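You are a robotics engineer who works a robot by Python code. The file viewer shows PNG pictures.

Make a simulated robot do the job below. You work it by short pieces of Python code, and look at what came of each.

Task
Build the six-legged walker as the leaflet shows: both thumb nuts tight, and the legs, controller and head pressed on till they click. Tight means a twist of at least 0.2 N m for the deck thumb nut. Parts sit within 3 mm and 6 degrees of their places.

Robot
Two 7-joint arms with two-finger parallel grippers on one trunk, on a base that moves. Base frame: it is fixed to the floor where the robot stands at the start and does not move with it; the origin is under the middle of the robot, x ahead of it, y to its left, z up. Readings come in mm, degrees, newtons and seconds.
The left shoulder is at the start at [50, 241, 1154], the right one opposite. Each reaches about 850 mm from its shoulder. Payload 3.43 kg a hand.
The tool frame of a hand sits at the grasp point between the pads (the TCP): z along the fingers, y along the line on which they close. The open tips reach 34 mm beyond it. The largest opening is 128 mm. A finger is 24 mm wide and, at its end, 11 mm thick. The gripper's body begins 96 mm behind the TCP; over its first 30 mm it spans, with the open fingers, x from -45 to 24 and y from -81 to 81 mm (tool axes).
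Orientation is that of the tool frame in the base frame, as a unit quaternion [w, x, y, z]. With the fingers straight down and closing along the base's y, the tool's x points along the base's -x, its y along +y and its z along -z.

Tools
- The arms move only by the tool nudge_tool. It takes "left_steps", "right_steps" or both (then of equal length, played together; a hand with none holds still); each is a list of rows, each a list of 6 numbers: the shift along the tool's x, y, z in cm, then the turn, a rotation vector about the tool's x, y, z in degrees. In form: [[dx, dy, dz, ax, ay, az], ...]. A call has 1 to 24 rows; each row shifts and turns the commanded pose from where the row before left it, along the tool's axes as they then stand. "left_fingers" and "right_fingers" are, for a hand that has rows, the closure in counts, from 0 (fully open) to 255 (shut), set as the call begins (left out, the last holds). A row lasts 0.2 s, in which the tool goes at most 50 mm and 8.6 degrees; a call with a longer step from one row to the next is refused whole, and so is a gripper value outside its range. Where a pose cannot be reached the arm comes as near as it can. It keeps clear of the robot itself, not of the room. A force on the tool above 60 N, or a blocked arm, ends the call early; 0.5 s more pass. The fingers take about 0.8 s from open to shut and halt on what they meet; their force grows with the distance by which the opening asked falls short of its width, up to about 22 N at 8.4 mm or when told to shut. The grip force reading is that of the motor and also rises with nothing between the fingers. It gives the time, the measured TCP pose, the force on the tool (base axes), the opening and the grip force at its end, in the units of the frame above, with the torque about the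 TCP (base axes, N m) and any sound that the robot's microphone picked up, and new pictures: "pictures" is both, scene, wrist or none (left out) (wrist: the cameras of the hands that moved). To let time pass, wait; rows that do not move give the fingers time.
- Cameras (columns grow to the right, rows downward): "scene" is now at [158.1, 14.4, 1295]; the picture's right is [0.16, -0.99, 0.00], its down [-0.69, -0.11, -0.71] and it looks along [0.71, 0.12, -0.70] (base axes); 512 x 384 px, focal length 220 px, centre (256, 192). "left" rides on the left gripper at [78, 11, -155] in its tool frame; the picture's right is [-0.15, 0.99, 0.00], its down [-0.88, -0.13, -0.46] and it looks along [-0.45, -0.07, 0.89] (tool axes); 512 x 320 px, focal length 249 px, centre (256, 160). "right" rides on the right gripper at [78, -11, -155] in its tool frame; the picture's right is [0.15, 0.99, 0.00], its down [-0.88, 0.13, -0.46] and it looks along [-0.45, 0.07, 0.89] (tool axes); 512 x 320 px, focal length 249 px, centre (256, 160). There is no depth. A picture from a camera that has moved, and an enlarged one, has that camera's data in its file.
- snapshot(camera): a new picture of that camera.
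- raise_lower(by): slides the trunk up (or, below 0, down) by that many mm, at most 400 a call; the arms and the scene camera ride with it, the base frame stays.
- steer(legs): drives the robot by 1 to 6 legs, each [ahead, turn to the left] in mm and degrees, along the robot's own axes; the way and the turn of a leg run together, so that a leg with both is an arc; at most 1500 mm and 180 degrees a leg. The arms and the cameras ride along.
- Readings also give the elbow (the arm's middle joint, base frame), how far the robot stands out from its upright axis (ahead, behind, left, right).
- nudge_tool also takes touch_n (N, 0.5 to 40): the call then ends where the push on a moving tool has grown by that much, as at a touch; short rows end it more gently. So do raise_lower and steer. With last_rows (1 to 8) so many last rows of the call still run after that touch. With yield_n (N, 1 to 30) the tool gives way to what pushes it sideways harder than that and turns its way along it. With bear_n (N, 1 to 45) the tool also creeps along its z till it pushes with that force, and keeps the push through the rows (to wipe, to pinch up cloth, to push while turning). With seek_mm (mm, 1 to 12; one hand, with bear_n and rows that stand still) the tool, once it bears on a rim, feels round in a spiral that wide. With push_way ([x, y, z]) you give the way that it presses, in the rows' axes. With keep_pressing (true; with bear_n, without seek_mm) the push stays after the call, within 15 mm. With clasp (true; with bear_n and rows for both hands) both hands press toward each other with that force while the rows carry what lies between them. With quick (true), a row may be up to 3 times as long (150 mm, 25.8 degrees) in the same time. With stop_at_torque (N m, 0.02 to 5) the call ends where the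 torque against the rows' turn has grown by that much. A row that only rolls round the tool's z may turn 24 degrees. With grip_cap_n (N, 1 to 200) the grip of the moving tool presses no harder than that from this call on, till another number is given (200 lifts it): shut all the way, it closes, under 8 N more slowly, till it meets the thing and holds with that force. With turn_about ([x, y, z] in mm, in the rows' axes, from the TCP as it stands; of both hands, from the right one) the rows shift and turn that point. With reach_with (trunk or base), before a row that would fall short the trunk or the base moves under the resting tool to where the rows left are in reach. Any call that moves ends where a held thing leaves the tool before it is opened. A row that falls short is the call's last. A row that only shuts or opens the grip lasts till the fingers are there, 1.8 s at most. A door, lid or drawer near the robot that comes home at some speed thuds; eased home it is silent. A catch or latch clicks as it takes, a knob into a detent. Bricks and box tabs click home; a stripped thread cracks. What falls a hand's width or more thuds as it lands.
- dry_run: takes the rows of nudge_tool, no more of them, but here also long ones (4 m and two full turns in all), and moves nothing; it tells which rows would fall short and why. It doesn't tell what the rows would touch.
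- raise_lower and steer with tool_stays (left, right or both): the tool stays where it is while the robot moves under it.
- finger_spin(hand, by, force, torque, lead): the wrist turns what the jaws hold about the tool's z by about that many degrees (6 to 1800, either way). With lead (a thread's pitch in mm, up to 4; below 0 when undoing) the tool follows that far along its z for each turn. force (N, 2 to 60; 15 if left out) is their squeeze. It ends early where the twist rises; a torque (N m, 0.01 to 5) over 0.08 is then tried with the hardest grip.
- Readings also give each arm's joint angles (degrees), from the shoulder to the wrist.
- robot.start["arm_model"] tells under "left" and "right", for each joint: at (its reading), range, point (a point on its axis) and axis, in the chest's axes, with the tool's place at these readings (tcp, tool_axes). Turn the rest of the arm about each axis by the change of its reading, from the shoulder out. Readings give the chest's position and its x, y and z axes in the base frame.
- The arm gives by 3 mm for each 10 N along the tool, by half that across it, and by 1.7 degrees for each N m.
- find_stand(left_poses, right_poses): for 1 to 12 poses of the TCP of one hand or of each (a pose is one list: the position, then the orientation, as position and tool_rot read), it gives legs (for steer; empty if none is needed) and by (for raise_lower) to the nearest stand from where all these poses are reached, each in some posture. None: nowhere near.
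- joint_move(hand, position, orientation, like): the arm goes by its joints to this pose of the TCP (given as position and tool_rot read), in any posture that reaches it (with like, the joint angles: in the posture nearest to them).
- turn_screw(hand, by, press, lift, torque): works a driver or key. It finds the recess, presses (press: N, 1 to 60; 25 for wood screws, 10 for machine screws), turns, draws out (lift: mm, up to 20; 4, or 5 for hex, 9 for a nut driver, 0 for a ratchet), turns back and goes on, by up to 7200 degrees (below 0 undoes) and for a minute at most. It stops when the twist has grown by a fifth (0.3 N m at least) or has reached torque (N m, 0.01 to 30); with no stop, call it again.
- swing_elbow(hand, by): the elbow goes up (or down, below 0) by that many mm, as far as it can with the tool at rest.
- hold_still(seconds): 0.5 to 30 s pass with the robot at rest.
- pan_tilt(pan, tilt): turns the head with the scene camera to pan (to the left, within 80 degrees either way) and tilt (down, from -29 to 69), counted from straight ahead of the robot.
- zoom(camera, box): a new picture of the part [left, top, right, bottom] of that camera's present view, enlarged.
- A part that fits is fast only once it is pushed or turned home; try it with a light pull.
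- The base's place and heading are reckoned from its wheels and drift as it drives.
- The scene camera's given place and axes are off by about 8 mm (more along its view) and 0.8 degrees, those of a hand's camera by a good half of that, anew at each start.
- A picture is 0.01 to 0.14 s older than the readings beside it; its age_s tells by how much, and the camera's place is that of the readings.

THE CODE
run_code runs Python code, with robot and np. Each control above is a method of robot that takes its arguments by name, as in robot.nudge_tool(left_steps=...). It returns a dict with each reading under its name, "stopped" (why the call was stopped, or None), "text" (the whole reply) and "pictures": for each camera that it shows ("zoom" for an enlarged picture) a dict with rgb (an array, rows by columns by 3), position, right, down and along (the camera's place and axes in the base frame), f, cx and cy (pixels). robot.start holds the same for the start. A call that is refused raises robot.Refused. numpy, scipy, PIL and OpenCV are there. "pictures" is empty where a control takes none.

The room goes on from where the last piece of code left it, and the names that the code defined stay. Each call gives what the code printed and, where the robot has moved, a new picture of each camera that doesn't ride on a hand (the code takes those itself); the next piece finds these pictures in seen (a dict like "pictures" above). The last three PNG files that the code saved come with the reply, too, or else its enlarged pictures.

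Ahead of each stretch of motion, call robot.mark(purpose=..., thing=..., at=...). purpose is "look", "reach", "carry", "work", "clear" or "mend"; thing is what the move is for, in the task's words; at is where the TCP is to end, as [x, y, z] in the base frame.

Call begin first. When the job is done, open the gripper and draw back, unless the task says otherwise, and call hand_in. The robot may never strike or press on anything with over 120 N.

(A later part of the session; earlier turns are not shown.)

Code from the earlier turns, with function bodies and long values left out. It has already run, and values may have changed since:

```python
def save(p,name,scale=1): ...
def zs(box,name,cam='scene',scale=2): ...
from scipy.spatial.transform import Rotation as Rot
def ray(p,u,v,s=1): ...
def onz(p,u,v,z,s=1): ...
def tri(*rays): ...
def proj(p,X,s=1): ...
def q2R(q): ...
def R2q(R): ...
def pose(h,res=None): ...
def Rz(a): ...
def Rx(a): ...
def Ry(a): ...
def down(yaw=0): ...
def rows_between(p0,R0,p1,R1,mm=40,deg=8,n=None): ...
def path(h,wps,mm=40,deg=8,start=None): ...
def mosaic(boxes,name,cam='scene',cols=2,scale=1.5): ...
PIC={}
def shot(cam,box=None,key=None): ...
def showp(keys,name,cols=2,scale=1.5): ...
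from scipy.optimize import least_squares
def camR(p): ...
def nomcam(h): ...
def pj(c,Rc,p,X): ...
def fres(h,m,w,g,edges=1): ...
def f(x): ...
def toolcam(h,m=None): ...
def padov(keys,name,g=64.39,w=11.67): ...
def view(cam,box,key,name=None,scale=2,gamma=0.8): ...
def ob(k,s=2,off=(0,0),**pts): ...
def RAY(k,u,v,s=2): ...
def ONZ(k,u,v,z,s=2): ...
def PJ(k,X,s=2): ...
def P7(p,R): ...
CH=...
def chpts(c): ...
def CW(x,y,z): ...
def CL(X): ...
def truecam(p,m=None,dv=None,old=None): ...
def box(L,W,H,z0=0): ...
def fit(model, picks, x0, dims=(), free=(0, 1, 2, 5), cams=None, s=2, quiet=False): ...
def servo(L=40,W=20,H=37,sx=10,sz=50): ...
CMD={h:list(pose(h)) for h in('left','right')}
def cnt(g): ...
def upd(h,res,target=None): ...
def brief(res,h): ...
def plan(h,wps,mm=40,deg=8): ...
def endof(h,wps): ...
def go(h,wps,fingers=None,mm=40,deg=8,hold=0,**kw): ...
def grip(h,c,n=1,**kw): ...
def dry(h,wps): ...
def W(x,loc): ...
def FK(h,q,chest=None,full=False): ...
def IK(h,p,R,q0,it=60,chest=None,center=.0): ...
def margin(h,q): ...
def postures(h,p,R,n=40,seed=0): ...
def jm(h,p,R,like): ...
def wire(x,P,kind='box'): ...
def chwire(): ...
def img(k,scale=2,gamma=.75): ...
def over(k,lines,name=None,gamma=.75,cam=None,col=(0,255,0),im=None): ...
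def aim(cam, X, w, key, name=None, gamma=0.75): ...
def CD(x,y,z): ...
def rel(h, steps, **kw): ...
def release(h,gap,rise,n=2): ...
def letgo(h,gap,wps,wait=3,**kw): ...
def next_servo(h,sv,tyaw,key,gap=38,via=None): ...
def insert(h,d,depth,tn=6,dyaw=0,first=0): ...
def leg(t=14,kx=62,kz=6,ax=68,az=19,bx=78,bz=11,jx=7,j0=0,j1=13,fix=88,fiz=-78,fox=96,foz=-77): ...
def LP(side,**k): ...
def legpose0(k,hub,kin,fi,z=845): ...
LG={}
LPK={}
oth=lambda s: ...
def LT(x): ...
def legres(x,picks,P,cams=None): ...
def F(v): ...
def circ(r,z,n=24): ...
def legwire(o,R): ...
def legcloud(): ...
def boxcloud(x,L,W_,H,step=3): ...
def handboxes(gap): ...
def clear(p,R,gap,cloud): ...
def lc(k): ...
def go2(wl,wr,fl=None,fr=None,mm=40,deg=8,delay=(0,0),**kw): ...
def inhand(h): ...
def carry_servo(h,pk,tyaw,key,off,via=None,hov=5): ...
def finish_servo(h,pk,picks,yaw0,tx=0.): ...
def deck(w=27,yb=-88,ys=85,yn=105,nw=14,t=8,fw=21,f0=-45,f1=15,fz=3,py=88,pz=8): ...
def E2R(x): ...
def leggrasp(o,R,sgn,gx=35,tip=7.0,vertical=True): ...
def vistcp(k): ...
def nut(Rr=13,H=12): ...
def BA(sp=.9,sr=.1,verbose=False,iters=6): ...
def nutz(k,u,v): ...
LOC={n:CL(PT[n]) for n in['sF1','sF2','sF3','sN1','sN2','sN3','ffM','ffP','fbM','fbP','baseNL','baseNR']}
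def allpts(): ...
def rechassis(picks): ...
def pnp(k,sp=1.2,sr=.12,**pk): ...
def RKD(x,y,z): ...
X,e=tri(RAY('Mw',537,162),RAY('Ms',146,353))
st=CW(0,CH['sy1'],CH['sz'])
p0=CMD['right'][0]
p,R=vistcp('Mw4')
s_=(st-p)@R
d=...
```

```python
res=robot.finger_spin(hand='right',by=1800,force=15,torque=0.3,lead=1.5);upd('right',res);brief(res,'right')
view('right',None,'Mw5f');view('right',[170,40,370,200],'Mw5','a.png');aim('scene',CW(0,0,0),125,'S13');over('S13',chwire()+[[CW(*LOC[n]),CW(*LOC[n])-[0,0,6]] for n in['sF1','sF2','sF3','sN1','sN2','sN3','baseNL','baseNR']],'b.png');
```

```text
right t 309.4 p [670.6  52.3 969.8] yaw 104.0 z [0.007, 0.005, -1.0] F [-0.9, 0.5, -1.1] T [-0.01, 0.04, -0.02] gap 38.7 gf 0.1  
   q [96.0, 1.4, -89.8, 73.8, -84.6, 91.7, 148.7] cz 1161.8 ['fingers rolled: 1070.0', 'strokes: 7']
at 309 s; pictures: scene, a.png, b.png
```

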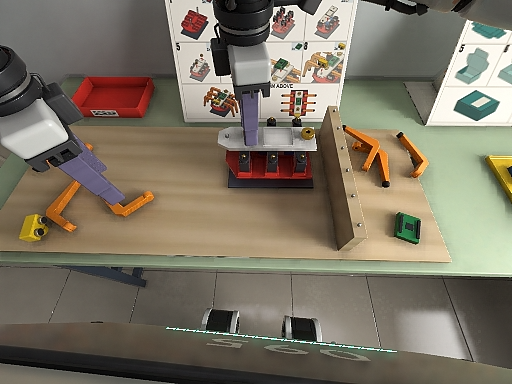

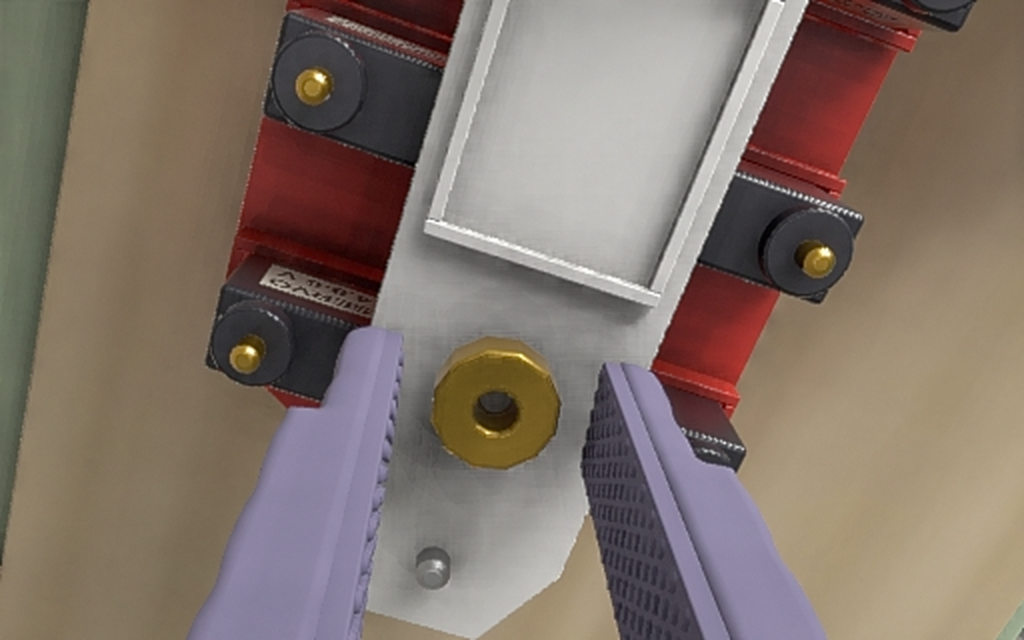

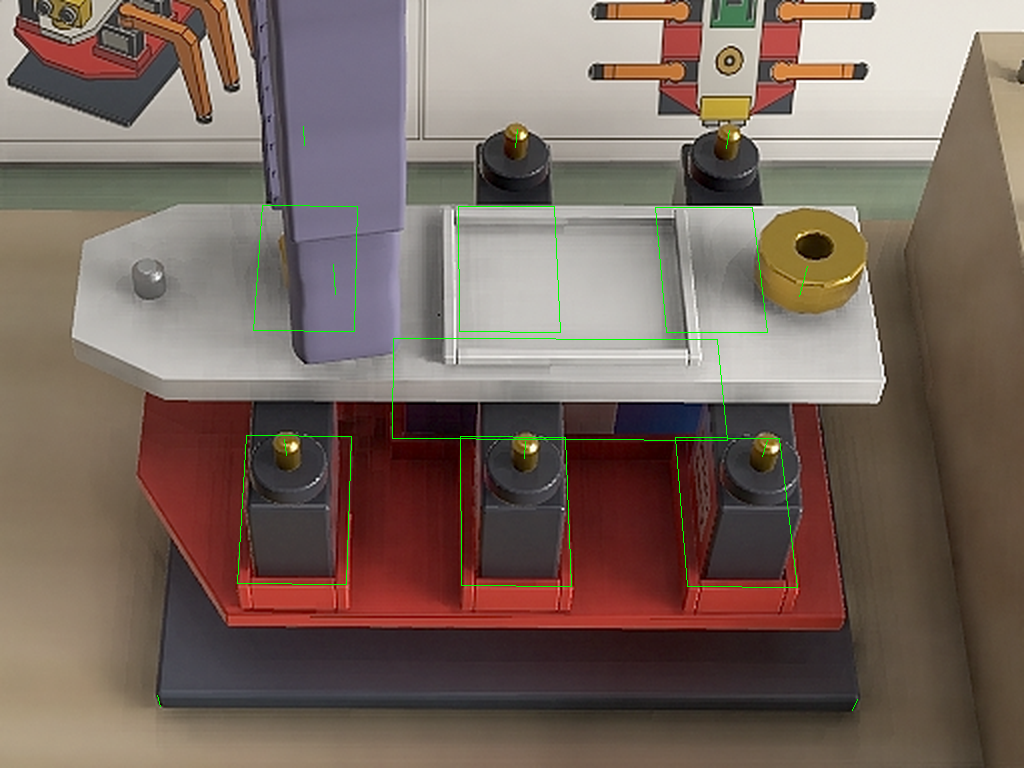

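```python
pnp('Mw5',sp=1.5,sF2=(312,87),sN2=(820,261),sF1=(243,359),hp=(430,574),ffP=(424,232),ffM=(657,307))
p,R=vistcp('Mw5');s_=(st-p)@R;print('tcp',CL(p),'stud in tool',s_)
o,d=RAY('Mw5',496,411);t=((st-o)[:2]@d[:2])/(d[:2]@d[:2]);print('nut top',CL(o+d*t))
if CL(p)[2]<78.5:
    res=robot.finger_spin(hand='right',by=720,force=15,torque=0.3,lead=1.5);upd('right',res);brief(res,'right')
    view('right',[170,40,370,200],'Mw6','a.png');aim('scene',CW(0,0,0),125,'S14');over('S14',chwire()+[[CW(*LOC[n]),CW(*LOC[n])-[0,0,6]] for n in['sF1','sF2','sF3','sN1','sN2','sN3','baseNL','baseNR']],'b.png');
```

```text
Mw5 dv [-1.9, -1.81, 0.42, -0.02, 0.05, 0.04] res [1, 0, 2, 2, 2, 0, 3, 2, -4, -3, -6, -2]
tcp [ 0.  45.5 78. ] stud in tool [ 0.5  0.3 35.4]
nut top [ 0.2 45.1 49.7]
right t 355.9 p [670.3  52.5 968.2] yaw 179.2 z [0.012, -0.0, -1.0] F [0.1, -0.2, -0.1] T [0.0, 0.01, 0.02] gap 38.6 gf 0.0 STOP the twist at the wrist rose to the torque asked for
   q [95.1, 1.5, -88.8, 74.3, -86.0, 92.4, 73.9] cz 1161.8 ['fingers rolled: 459.0', 'strokes: 5', 'stopped: the twist at the wrist rose to the torque asked for']
at 356 s; pictures: scene, a.png, b.png
```

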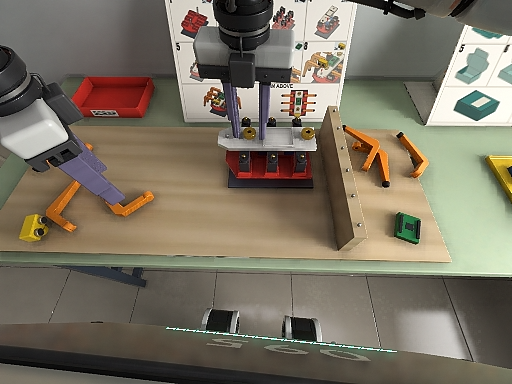

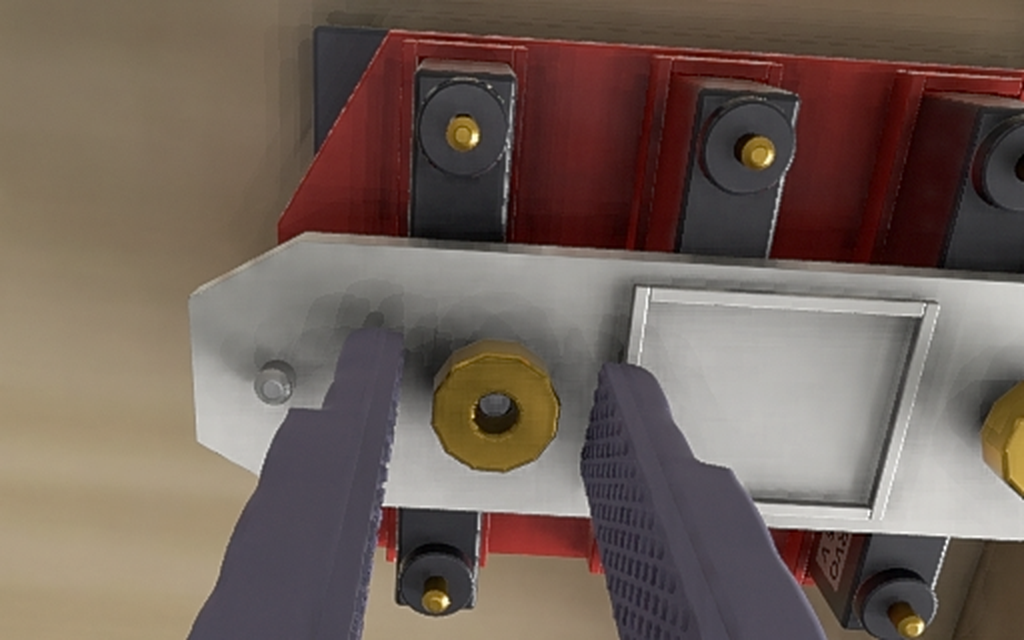

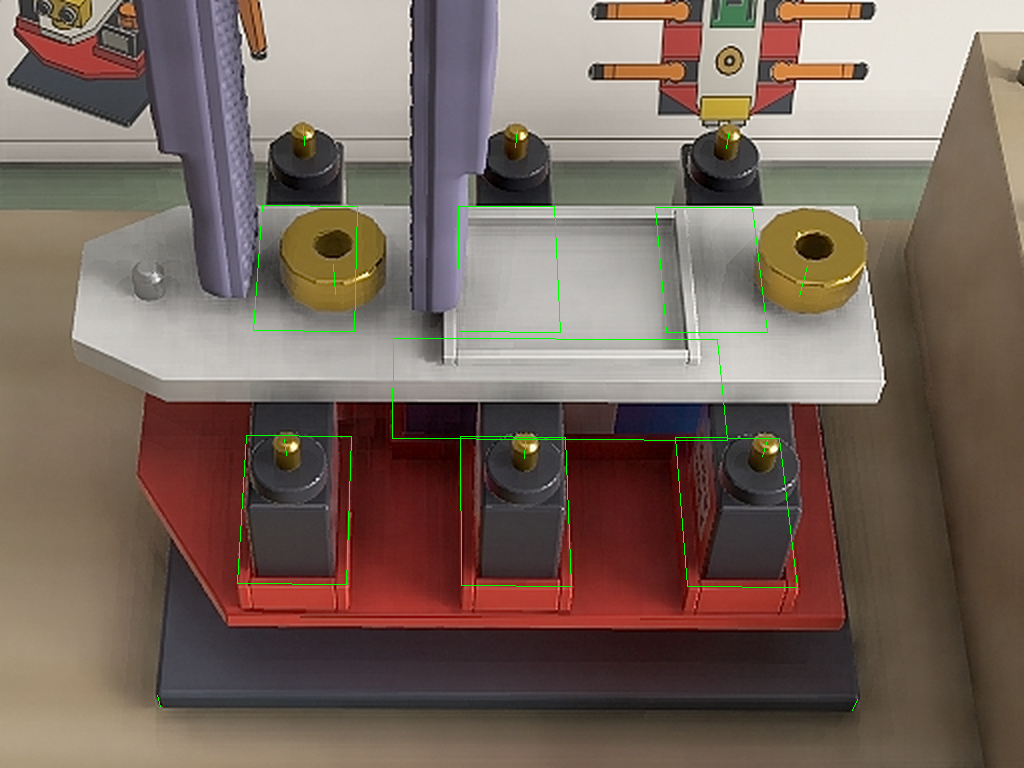

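```python
pnp('Mw6',sp=1.5,sF1=(462,135),sF2=(759,154),sN1=(435,602),sN2=(911,627),hp=(271,386),ffP=(636,285),fbP=(939,303))
p,R=vistcp('Mw6');print('tcp',CL(p),np.round(R[:,2],4).tolist())
h='right';p0=CMD[h][0];tR=down(180)
tp=p0+(CW(0,CH['sy2'],75)-p)
robot.mark(purpose='reach',thing='thumb nut',at=tp.tolist())
res=go(h,[(p0+[0,0,16],tR,9),(tp+[0,0,17],None,30),(tp,None,8)])
view('right',[170,40,370,200],'Kw','a.png');aim('scene',CW(0,-50,35),90,'t','b.png');
```

```text
Mw6 dv [-0.67, -0.97, -0.44, 0.03, -0.02, 0.02] res [1, 0, 1, 1, -1, 2, -237, -8, 1, 8, 0, -1, 1, -2]
tcp [-0.2 45.  76.1] [0.0105, 0.0013, -0.9999]
   err [ 1.3 -0.6 -1.6] [0.11, -0.23, 0.0]
right t 358.2 p [680.2 -61.7 965.5] yaw -180.0 z [0.004, 0.002, -1.0] F [-0.6, -0.6, 0.1] T [0.01, 0.04, 0.04] gap 38.6 gf 0.0  
   q [94.8, 20.7, -88.0, 88.4, -85.7, 93.7, 68.0] cz 1155.7 ["right joints allow a turn about the tool's z of: [100.0, -240.0]"]
at 358 s; pictures: scene, a.png, b.png
```

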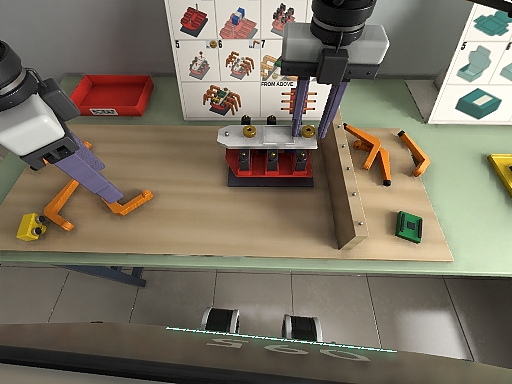

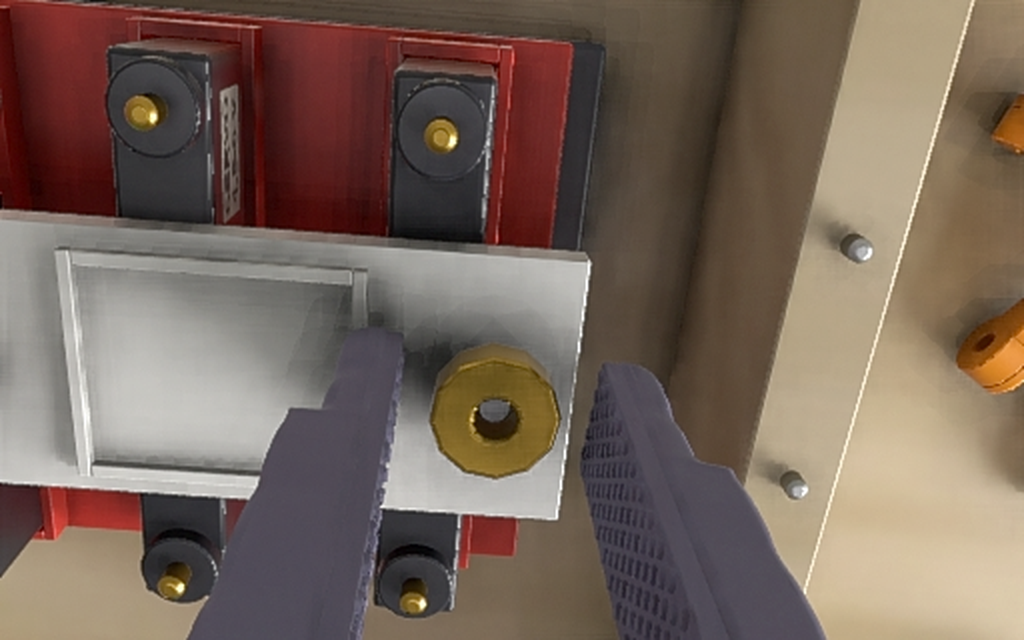

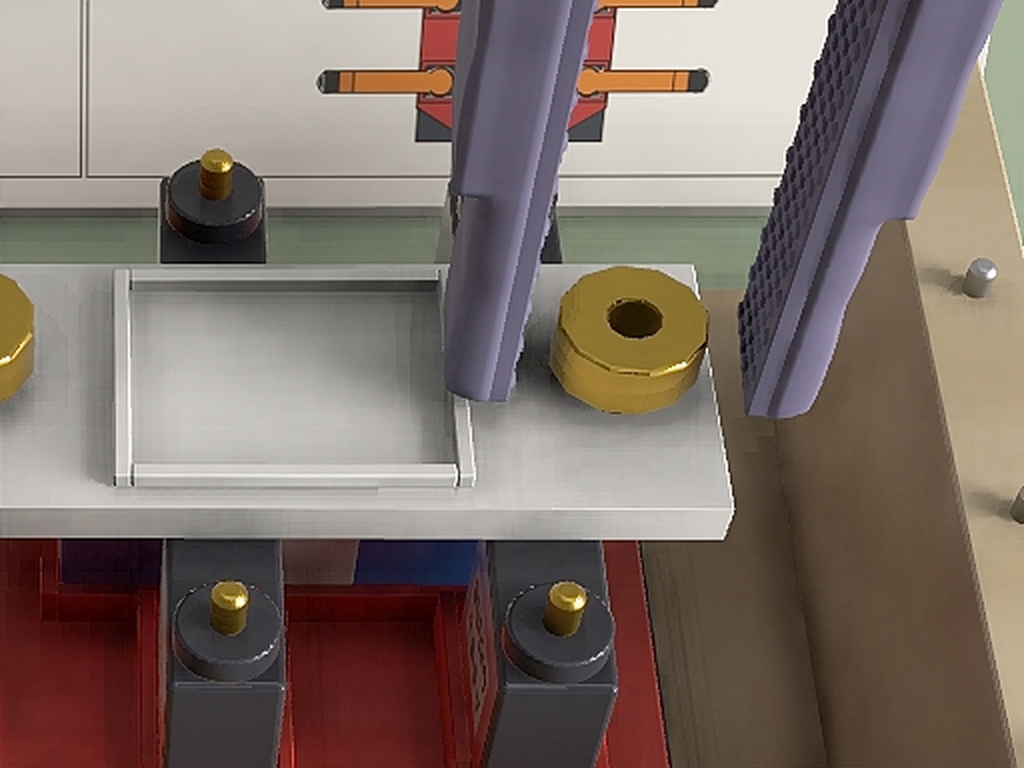

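```python
robot.mark(purpose='work',thing='thumb nut',at=pose('right')[0].tolist())
res=grip('right',255)
res=robot.nudge_tool(right_steps=[[0,0,0,0,0,1.0]]*22,stop_at_torque=0.27);upd('right',res);brief(res,'right')
view('right',[170,40,370,200],'Kw2','a.png')
```

```text
right t 358.9 p [680.2 -61.6 965.3] yaw -180.0 z [0.004, 0.002, -1.0] F [0.0, 0.1, 0.1] T [-0.05, -0.03, -0.02] gap 24.8 gf 22.1  
   q [94.8, 20.7, -88.0, 88.4, -85.7, 93.7, 68.0] cz 1155.7 ["right joints allow a turn about the tool's z of: [100.0, -240.0]"]
right t 362.7 p [679.7 -61.6 965.4] yaw 172.8 z [0.0, -0.0, -1.0] F [-0.1, 0.4, 0.2] T [0.05, -0.03, 0.09] gap 24.5 gf 22.0 STOP stopped in row 9 (right hand): the torque grew by the amount asked; the commanded pose is now the measured one
   q [94.9, 20.7, -88.1, 88.3, -85.5, 93.8, 75.2] cz 1155.8 ["right joints allow a turn about the tool's z of: [100.0, -240.0]", 'stopped in row 9 (right hand): the torque grew by the amount asked; the commanded pose is now the measured one']
at 363 s; pictures: scene, a.png
```

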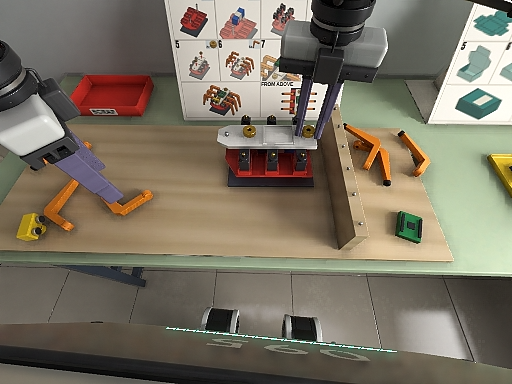

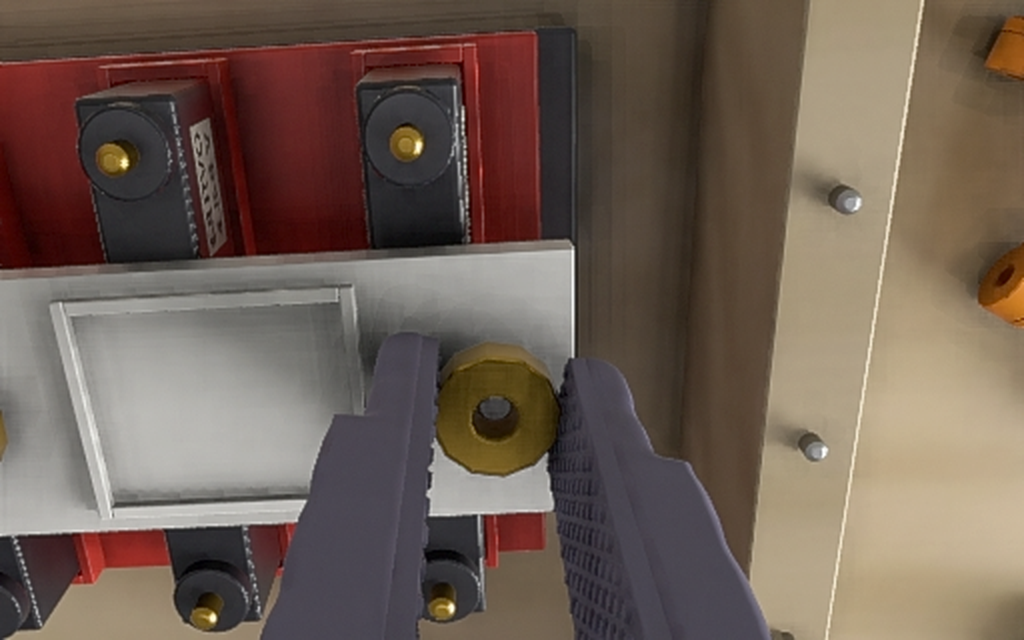

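```python
view('left',[215,35,375,155],'LD','a.png',gamma=.9);aim('scene',[650,500,840],95,'SF','b.png',gamma=.9);view('left',[360,0,512,95],'LF','c.png',gamma=.9);
```

```text
at 363 s; pictures: a.png, b.png, c.png
```

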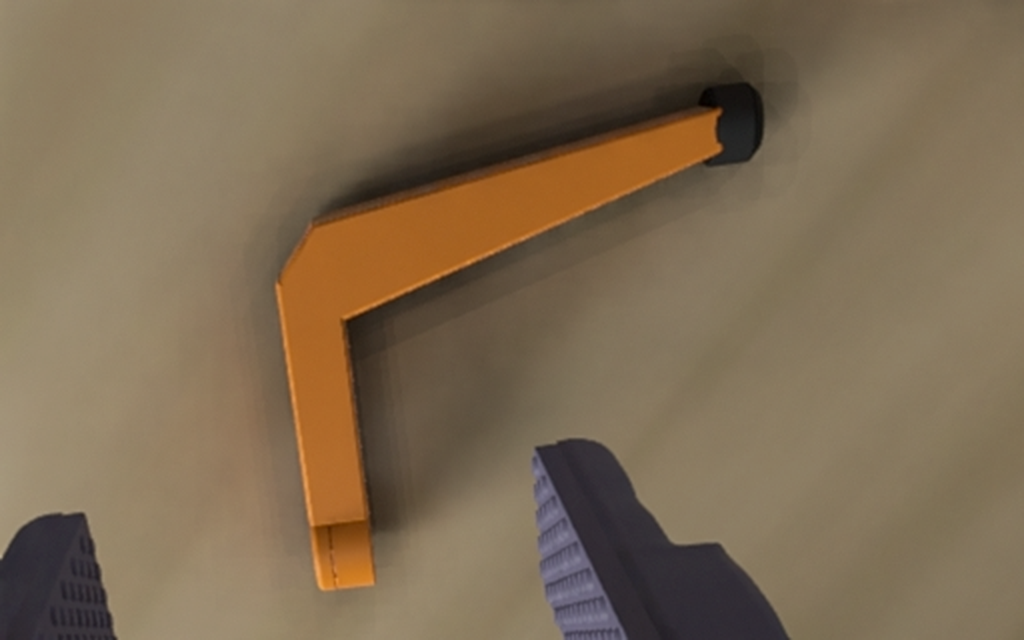

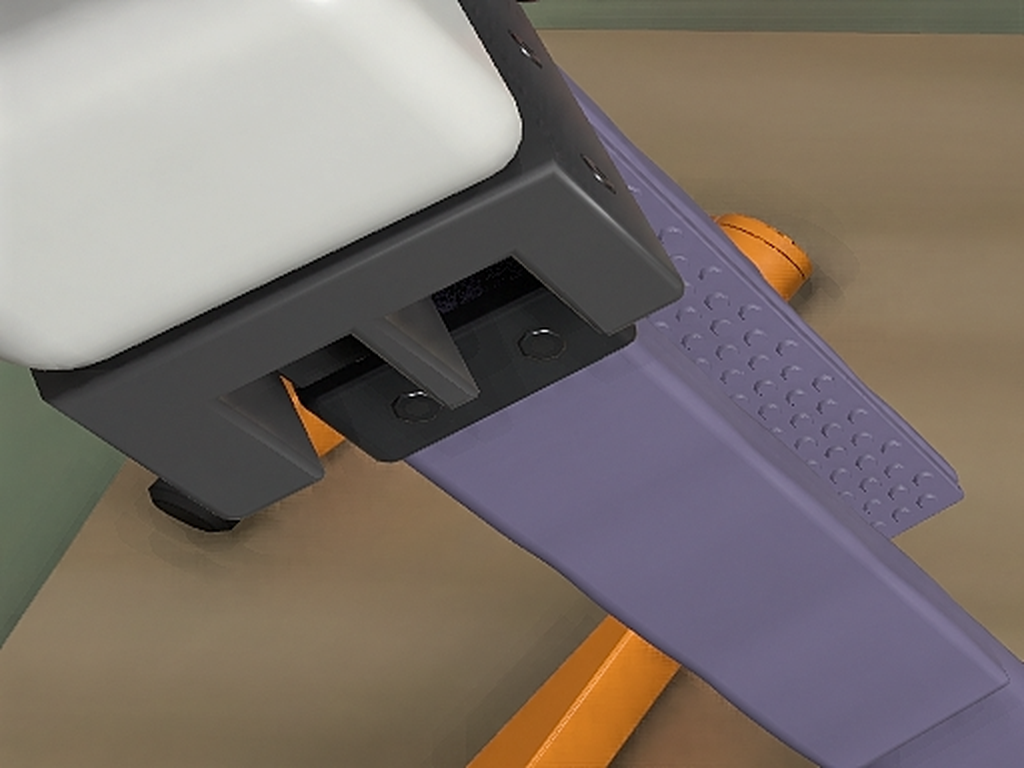

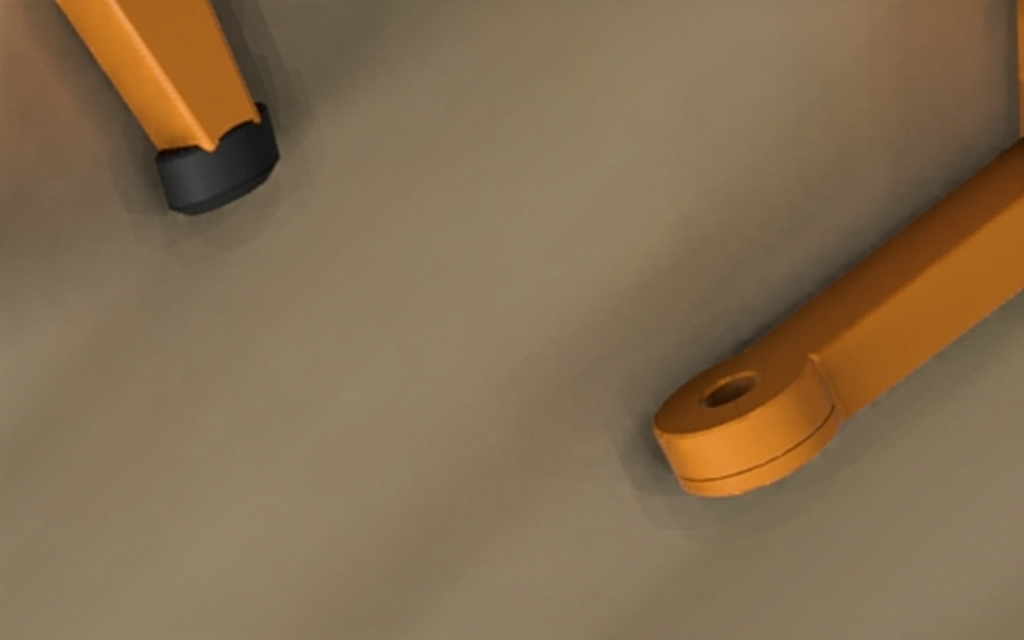

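```python
LPK['D']['LD']=LP('R',kin=(346,320),ko1=(280,286),ko2=(315,226),jl=(365,521),ju=(311,527),fi=(721,152),fo=(721,109))
ks=list('ABCDE')
def mk(v):return np.array([v[0],v[1],0,v[2],v[3],v[4],v[5],v[6],0,v[3],v[7],v[8],v[9],v[8]])
def F(v):
    P=leg(*mk(v[:10]));return np.concatenate([legres(v[10+6*i:16+6*i],LPK[k],P) for i,k in enumerate(ks)])
so=least_squares(F,np.r_[[13.3,51.3,59.8,12,70.2,3,7.9,74,-76,81],np.concatenate([LG[k] for k in ks])],loss='soft_l1',f_scale=3);LD=mk(so.x[:10]);print(LD)
for i,k in enumerate(ks):
    LG[k]=so.x[10+6*i:16+6*i];o,R=LT(LG[k]);print(k,o,np.round(R.T,3).tolist(),np.abs(legres(LG[k],LPK[k],leg(*LD))).mean().round(1))
def legfit(picks,x0,cams=None,prior=None):
    def F(x):
        r=legres(x,picks,leg(*LD),cams)
        if prior is not None:
            o,R=LT(x);o0,R0_=LT(x0);r=np.r_[r,(o-o0)/prior[0]*2,np.degrees(Rot.from_matrix(R0_.T@R).as_rotvec())/prior[1]*2]
        return r
    so=least_squares(F,x0,loss='soft_l1',f_scale=3);o,R=LT(so.x);print('leg',o,np.round(R.T,3).tolist(),so.fun.round().astype(int).tolist());return so.x
over('LD',legwire(*LT(LG['D'])),'a.png')
def leggrasp(o,R,sgn,gx=35,tip=6.5,vertical=True):
    n=R[:,1]*np.sign(R[2,1]);z=-n;y=sgn*R[:,2]
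    c=o+R@np.array([gx,0,6.])
    if vertical:z=np.array([0,0,-1.]);y=y-z*(y@z);y/=np.linalg.norm(y)
    return c+z*(tip-34),np.stack([np.cross(y,z),y,z],1)
gD,RDg=leggrasp(*LT(LG['D']),-1);print(gD)
HUBL=np.array([560,120,995.])
def tcp_for(hub,Rleg,oi,Ri):
    R=Rleg@Ri.T;return hub-R@oi,R
o,R=LT(LG['D']);oi,Ri=RDg.T@(o-gD),RDg.T@R
hp_,hR_=tcp_for(HUBL,Rz(180),oi,Ri);print(hp_,np.round(hR_.T,2).tolist())
dry('left',[(gD,RDg),(gD+[0,0,90],None),(hp_,hR_)])
```

```text
[ 13.3  51.3   0.   59.7  12.4  70.1   3.6   7.7   0.   12.4  73.3 -75.9  80.7 -75.9]
A [ 673.3 -317.7  846.5] [[0.729, -0.627, -0.275], [0.034, -0.368, 0.929], [-0.684, -0.686, -0.247]] 1.4
B [ 685.1 -211.4  837.5] [[0.873, -0.396, 0.283], [-0.233, 0.172, 0.957], [-0.428, -0.902, 0.058]] 2.5
C [ 735.5 -199.6  841.6] [[-0.263, -0.963, -0.052], [0.022, 0.048, -0.999], [0.964, -0.264, 0.009]] 2.1
D [568.1 267.5 842.5] [[-0.701, 0.712, -0.039], [0.039, -0.017, -0.999], [-0.712, -0.702, -0.016]] 2.1
E [488.3 395.7 842.7] [[0.403, 0.914, -0.048], [-0.001, -0.052, -0.999], [-0.915, 0.402, -0.02]] 1.3
[539.3 288.2 868.5]
[ 526.1  147.5 1000.6] [[-1.0, 0.04, -0.0], [-0.0, -0.02, -1.0], [-0.04, -1.0, 0.02]]
every row is in reach
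at 363 s; pictures: scene, a.png
```

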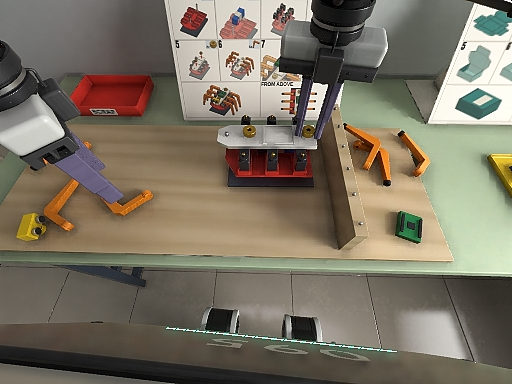

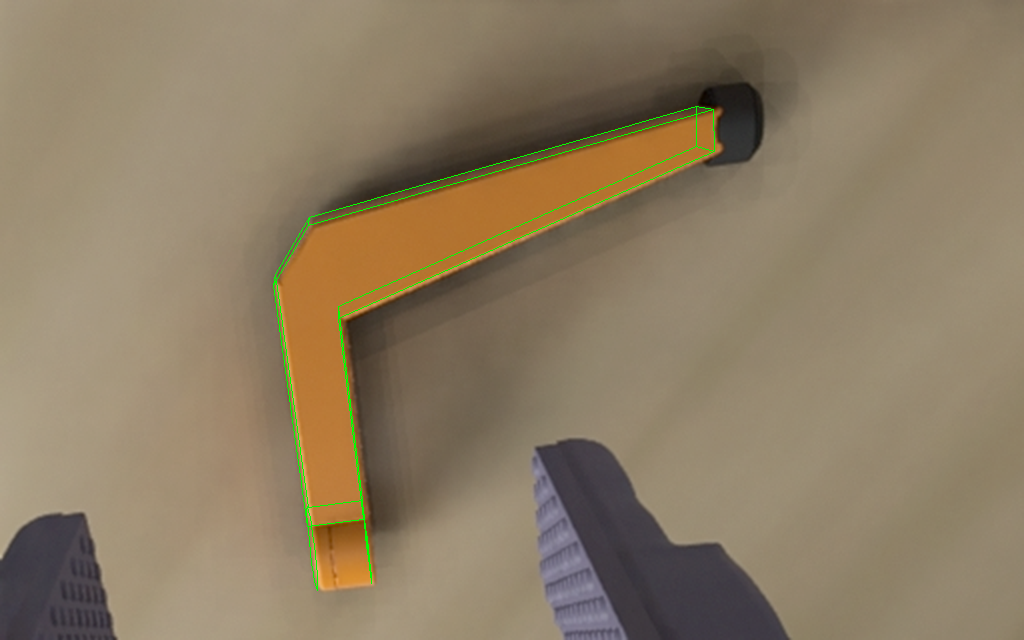

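```python
robot.mark(purpose='clear',thing='thumb nut',at=(CMD['right'][0]+[0,0,25]).tolist())
res=grip('right',cnt(36))
ZO=np.array([0,0,-1.2]);p0=CMD['right'][0];RR=down(180)
robot.mark(purpose='reach',thing='leg',at=(gD+ZO).tolist())
res=go2([(gD+ZO+[0,0,25],RDg,14),(gD+ZO,None,7)],[(p0+[0,0,25],None,13),(HUBL+[0,0,80],RR)],fl=cnt(26))
if not res['stopped'] and np.linalg.norm(res['left_ft_force'])<3:res=grip('left',255)
view('left',[190,45,440,200],'LDg','a.png',gamma=.9);
```

```text
right t 363.5 p [679.7 -61.5 965.5] yaw 172.8 z [0.0, -0.0, -1.0] F [0.5, 0.0, 0.3] T [-0.03, -0.01, 0.0] gap 36.6 gf 0.0  
   q [94.9, 20.6, -88.1, 88.3, -85.5, 93.7, 75.2] cz 1155.7 ["right joints allow a turn about the tool's z of: [100.0, -240.0]"]
   err [-0.1  0.7  0.6] [0.0, 0.0, -0.14]
left t 366.0 p [539.2 288.9 867.9] yaw -45.5 z [0.0, 0.0, -1.0] F [0.9, 0.2, 0.1] T [-0.01, -0.02, -0.02] gap 26.5 gf 0.1  
   q [75.5, 72.3, -85.3, 129.7, 80.8, -85.8, 11.8] cz 1155.5 ["left joints allow a turn about the tool's z of: [180.0, -160.0]", "right joints allow a turn about the tool's z of: [100.0, -260.0]"]
   err [-0.6 -0.1  1. ] [-0.11, 0.0, -0.23]
right t 366.0 p [ 559.4  119.9 1076. ] yaw 179.8 z [-0.0, -0.002, -1.0] F [0.3, 0.4, -1.0] T [0.0, -0.01, -0.01] gap 36.6 gf 0.1  
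   q [108.5, -8.8, -80.5, 77.9, -73.3, 100.1, 89.9] cz 1155.5 ["left joints allow a turn about the tool's z of: [180.0, -160.0]", "right joints allow a turn about the tool's z of: [100.0, -260.0]"]
left t 366.7 p [539.1 288.8 867.7] yaw -45.5 z [0.0, 0.0, -1.0] F [-0.1, 0.7, 0.5] T [0.0, -0.01, -0.06] gap 11.9 gf 22.2  
   q [75.5, 72.3, -85.3, 129.7, 80.8, -85.8, 11.9] cz 1155.5 ["left joints allow a turn about the tool's z of: [180.0, -160.0]"]
at 367 s; pictures: scene, a.png
```

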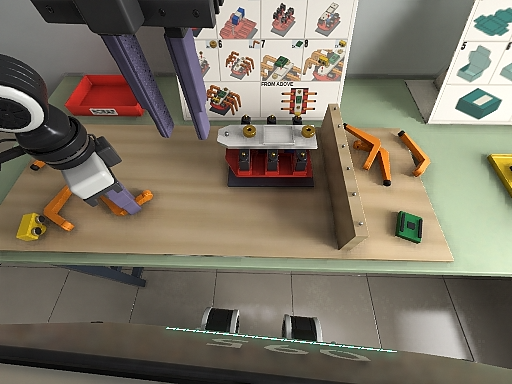

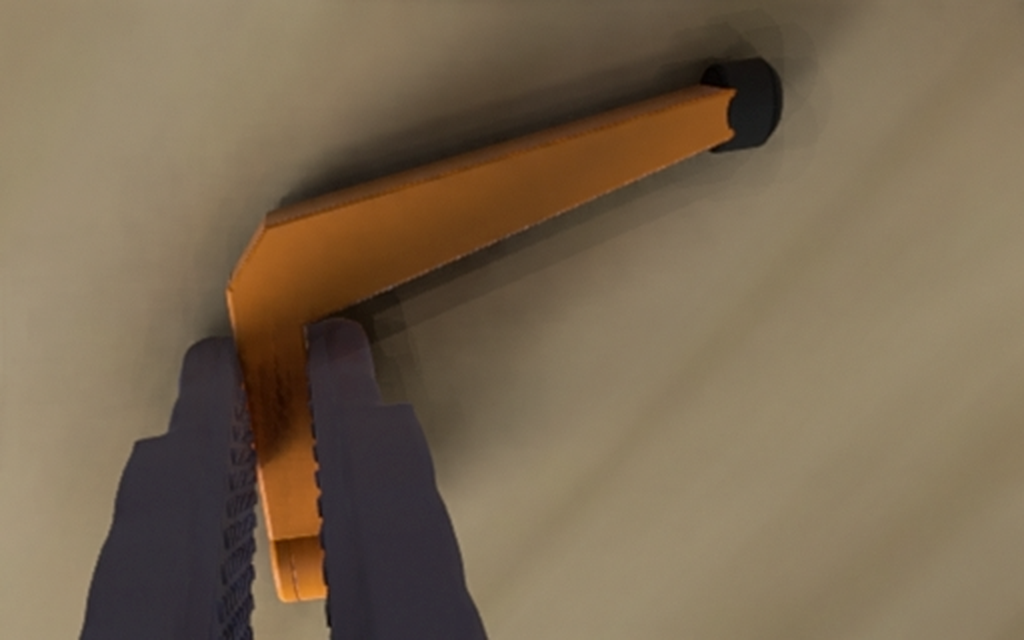

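```python
def giverfit(h,k,picks,sgn,side,gx=35,tip=6.5):
    # leg's z lies along the closing line; free: place and the turn about that line
    zl=np.array([0,sgn,0.]);yl=np.array([0,0,1. if side=='R' else -1]);R0_=np.stack([np.cross(yl,zl),yl,zl],1)
    o0=np.array([0,0,34-tip])-R0_@np.array([gx,0,LD[9]/2])
    def un(v):return np.r_[o0+v[:3],Rot.from_matrix(Ry(v[3])@R0_).as_rotvec()]
    so=least_squares(lambda v:np.r_[legres(un(v),{k:picks},leg(*LD),inhand(h)),v/[4,.5,1.5,3]*2],np.zeros(4),loss='soft_l1',f_scale=3)
    print('giver',so.x,so.fun.round().astype(int).tolist());return LT(un(so.x))
oi,Ri=giverfit('left','LDg',LP('R',kin=(303,325),ko1=(232,291),ko2=(266,227),ju=(271,541),fi=(733,138),fo=(734,92)),-1,'R')
hp_,hR_=tcp_for(HUBL,Rz(180),oi,Ri);p0,R0_=CMD['left']
def slerp(R0,R1,t):return R0@Rot.from_rotvec(Rot.from_matrix(R0.T@R1).as_rotvec()*t).as_matrix()
robot.mark(purpose='carry',thing='leg',at=hp_.tolist())
w=[(p0+[0,0,35],None,15),(p0+[0,-15,95],slerp(R0_,hR_,.2)),(hp_+[0,45,0],slerp(R0_,hR_,.85)),(hp_,hR_,20)]
dry('left',w)
res=go('left',w);print(res['left_elbow'])
view('right',[170,20,370,200],'H1r','a.png');view('left',[130,20,440,215],'H1l','b.png');
```

```text
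giver [ 0.2  0.2 -1.7 -0.5] [0, 2, -3, 1, 2, 0, 1, -2, -1, -1, 0, -1, 0, 1, -2, 0]
every row is in reach
   err [-0.1  0.1  0.1] [-0.0, -0.16, -0.18]
left t 371.1 p [ 525.3  146.1 1001.4] yaw -90.3 z [-0.011, -1.0, -0.0] F [-0.2, 0.0, 0.1] T [0.01, -0.02, 0.01] gap 11.9 gf 21.6  
   q [7.4, 75.3, -29.8, 118.7, 164.1, -55.5, -14.0] cz 1154.6 ["left joints allow a turn about the tool's z of: [200.0, -180.0]"]
[281.6, 539.8, 1068.7]
at 371 s; pictures: scene, a.png, b.png
```

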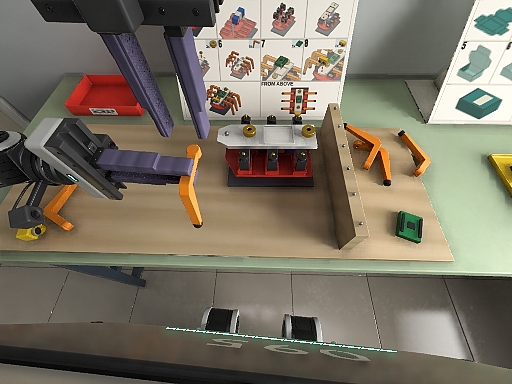

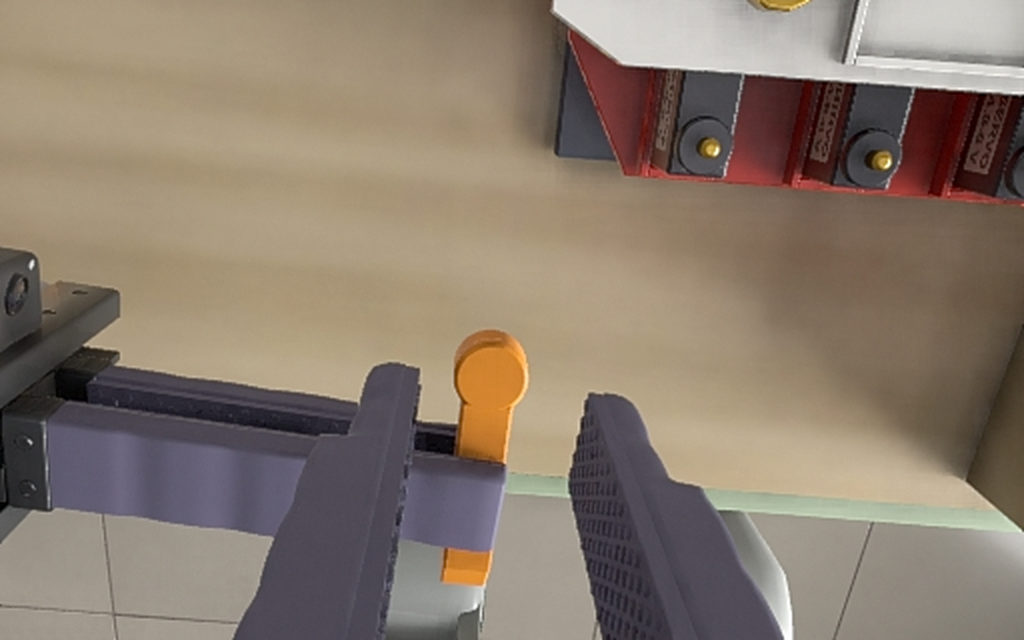

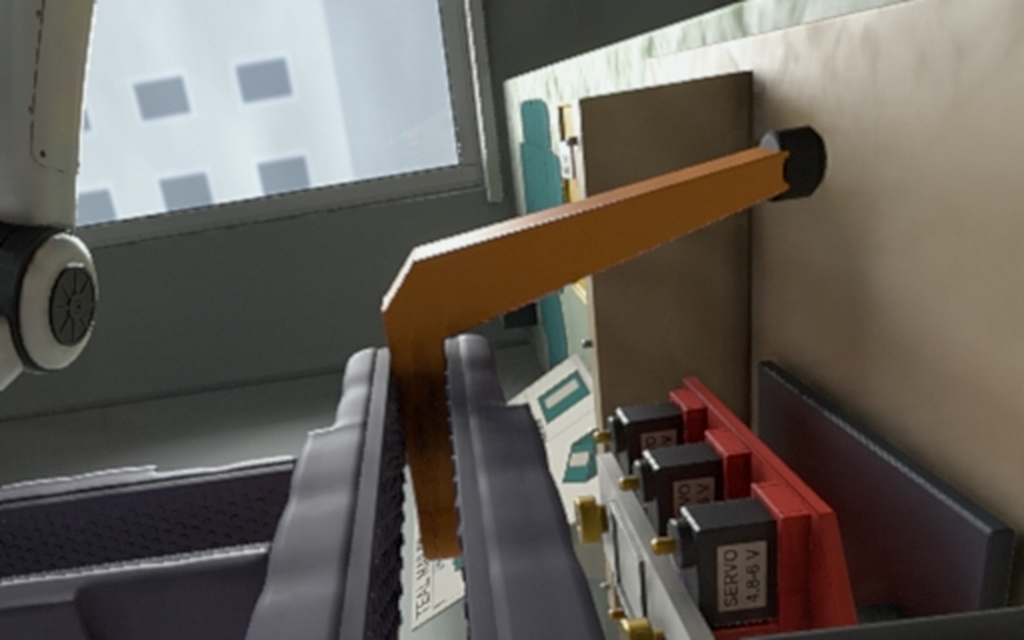

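```python
def TOOLPT(k,u,v,z):
    p=PIC[k];c,Rc=toolcam(p['cam']);d=Rc@np.array([(u/2-p['cx'])/p['f'],(v/2-p['cy'])/p['f'],1]);return c+d*(z-c[2])/d[2]
zt=CMD['right'][0][2]-(HUBL[2]+12.4);hb=TOOLPT('H1r',491,375,zt);print(hb,'knee',TOOLPT('H1r',465,569,zt),'hub dia',np.linalg.norm(TOOLPT('H1r',455,371,zt)-TOOLPT('H1r',528,379,zt)))
h='right';p0,R0_=CMD[h];d=R0_@np.array([hb[0],hb[1],0]);tp=p0+d;tp[2]=HUBL[2]+36
robot.mark(purpose='reach',thing='leg',at=tp.tolist())
dry(h,[(tp,None)])
res=go(h,[(tp+[0,0,20],None,13),(tp,None,7)])
view('right',[200,70,340,215],'H2r','a.png');view('left',[190,120,330,215],'H2l','b.png');aim('scene',HUBL,70,'H2s','c.png');
```

```text
[ 1.3 -0.9 68.1] knee [-58.4   1.   68.1] hub dia 19.32124876323151
every row is in reach
   err [-0.4  0.4 -0.6] [-0.17, 0.0, -0.11]
right t 372.5 p [ 560.6  121.2 1030.4] yaw 179.8 z [-0.0, -0.004, -1.0] F [-0.1, -0.2, 0.5] T [-0.01, -0.01, 0.02] gap 36.6 gf 0.0  
   q [104.5, -8.2, -84.2, 81.3, -76.3, 95.8, 91.3] cz 1154.6 ["right joints allow a turn about the tool's z of: [90.0, -260.0]"]
at 372 s; pictures: scene, a.png, b.png, c.png
```

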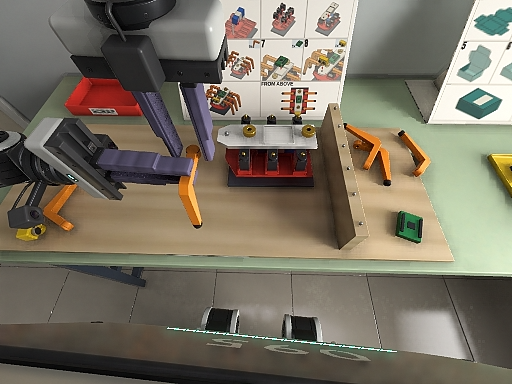

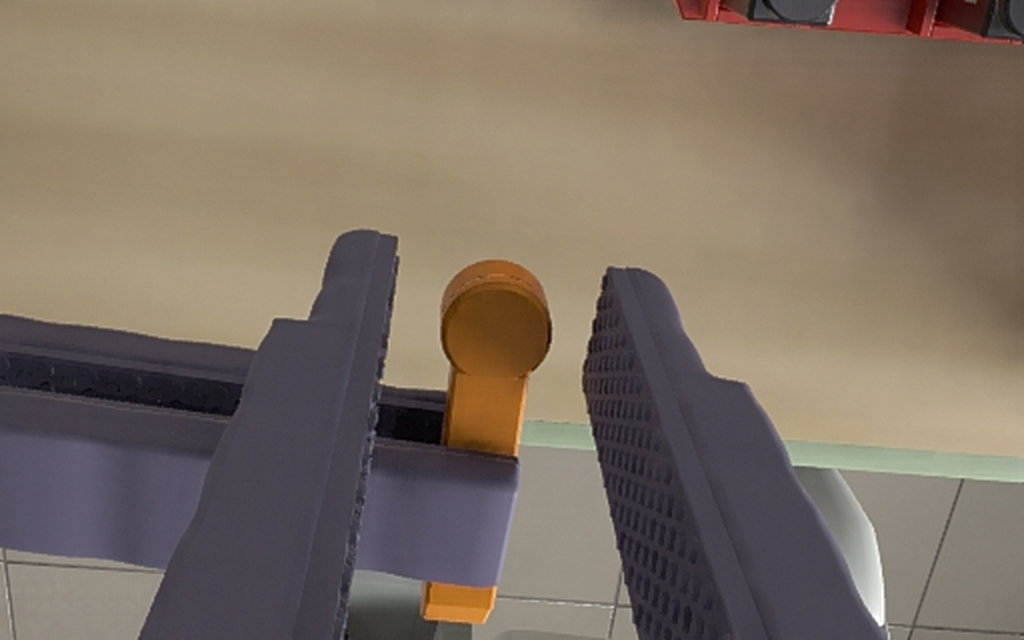

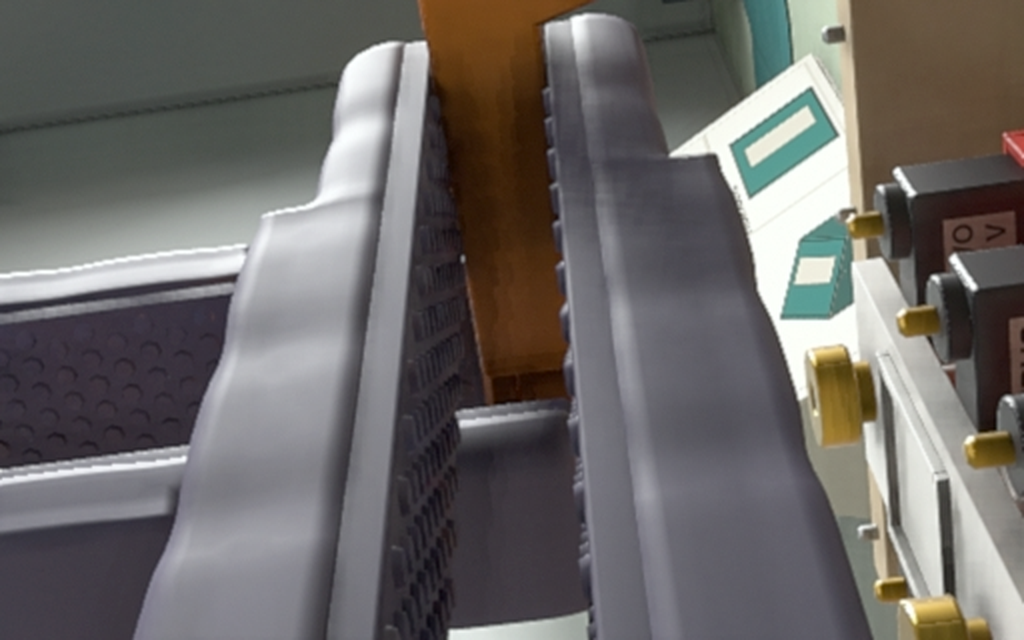

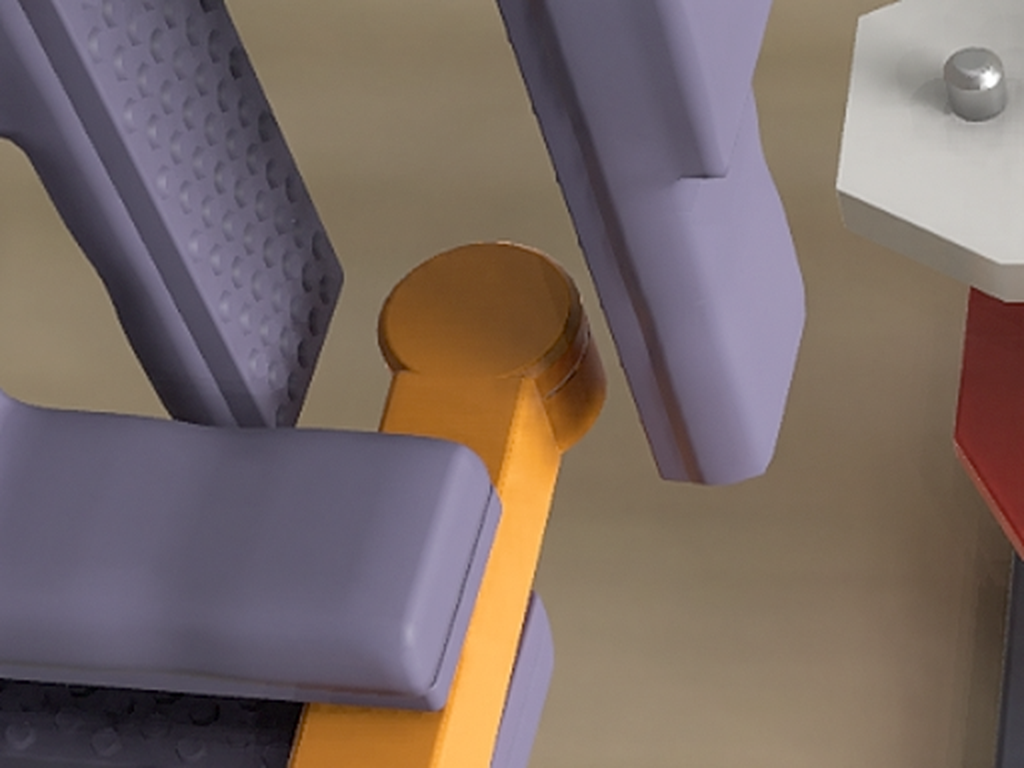

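```python
def scene_in_tool(k,h,pads,gap):
    # scene camera in the hand's tool frame, corrected by the pad corners seen in the picture
    p,R=pose(h);c,Rc=truecam(PIC[k]);c=(c-p)@R;Rc=R.T@Rc
    X=np.array([[sx*11.7,sy*(gap/2+.4),34] for (sx,sy) in pads]);uv=np.array(list(pads.values()),float)
    so=least_squares(lambda d:np.r_[(pj(c+d,Rc,PIC[k],X)*2-uv).ravel()/4,d/1.5],np.zeros(3));print('scene shift',so.x,(so.fun[:-3]*4).round().tolist());return c+so.x,Rc
def rayc(cam,k,u,v):
    c,Rc=cam;p=PIC[k];d=Rc@np.array([(u/2-p['cx'])/p['f'],(v/2-p['cy'])/p['f'],1]);return c,d/np.linalg.norm(d)
sc=scene_in_tool('H2s','right',{(1,-1):(345,277),(-1,1):(660,482)},36.6)
print(tri(rayc(sc,'H2s',481,311),rayc(toolcam('right'),'H2r',496,330)))
for z in(21,23.6):print(z,TOOLPT('H2r',496,330,z),np.linalg.norm(TOOLPT('H2r',442,324,z)-TOOLPT('H2r',551,336,z)))
```

```text
scene shift [ 0.8 -0.2 -0.1] [3.0, 1.0, -3.0, -1.0]
(array([ 0.4,  0.4, 24.4]), [0.1, 0.1])
21 [ 1.8 -0.  21. ] 19.020815482170185
23.6 [ 0.7  0.2 23.6] 19.302687057965272
at 372 s; pictures: none, as the robot has not moved
```

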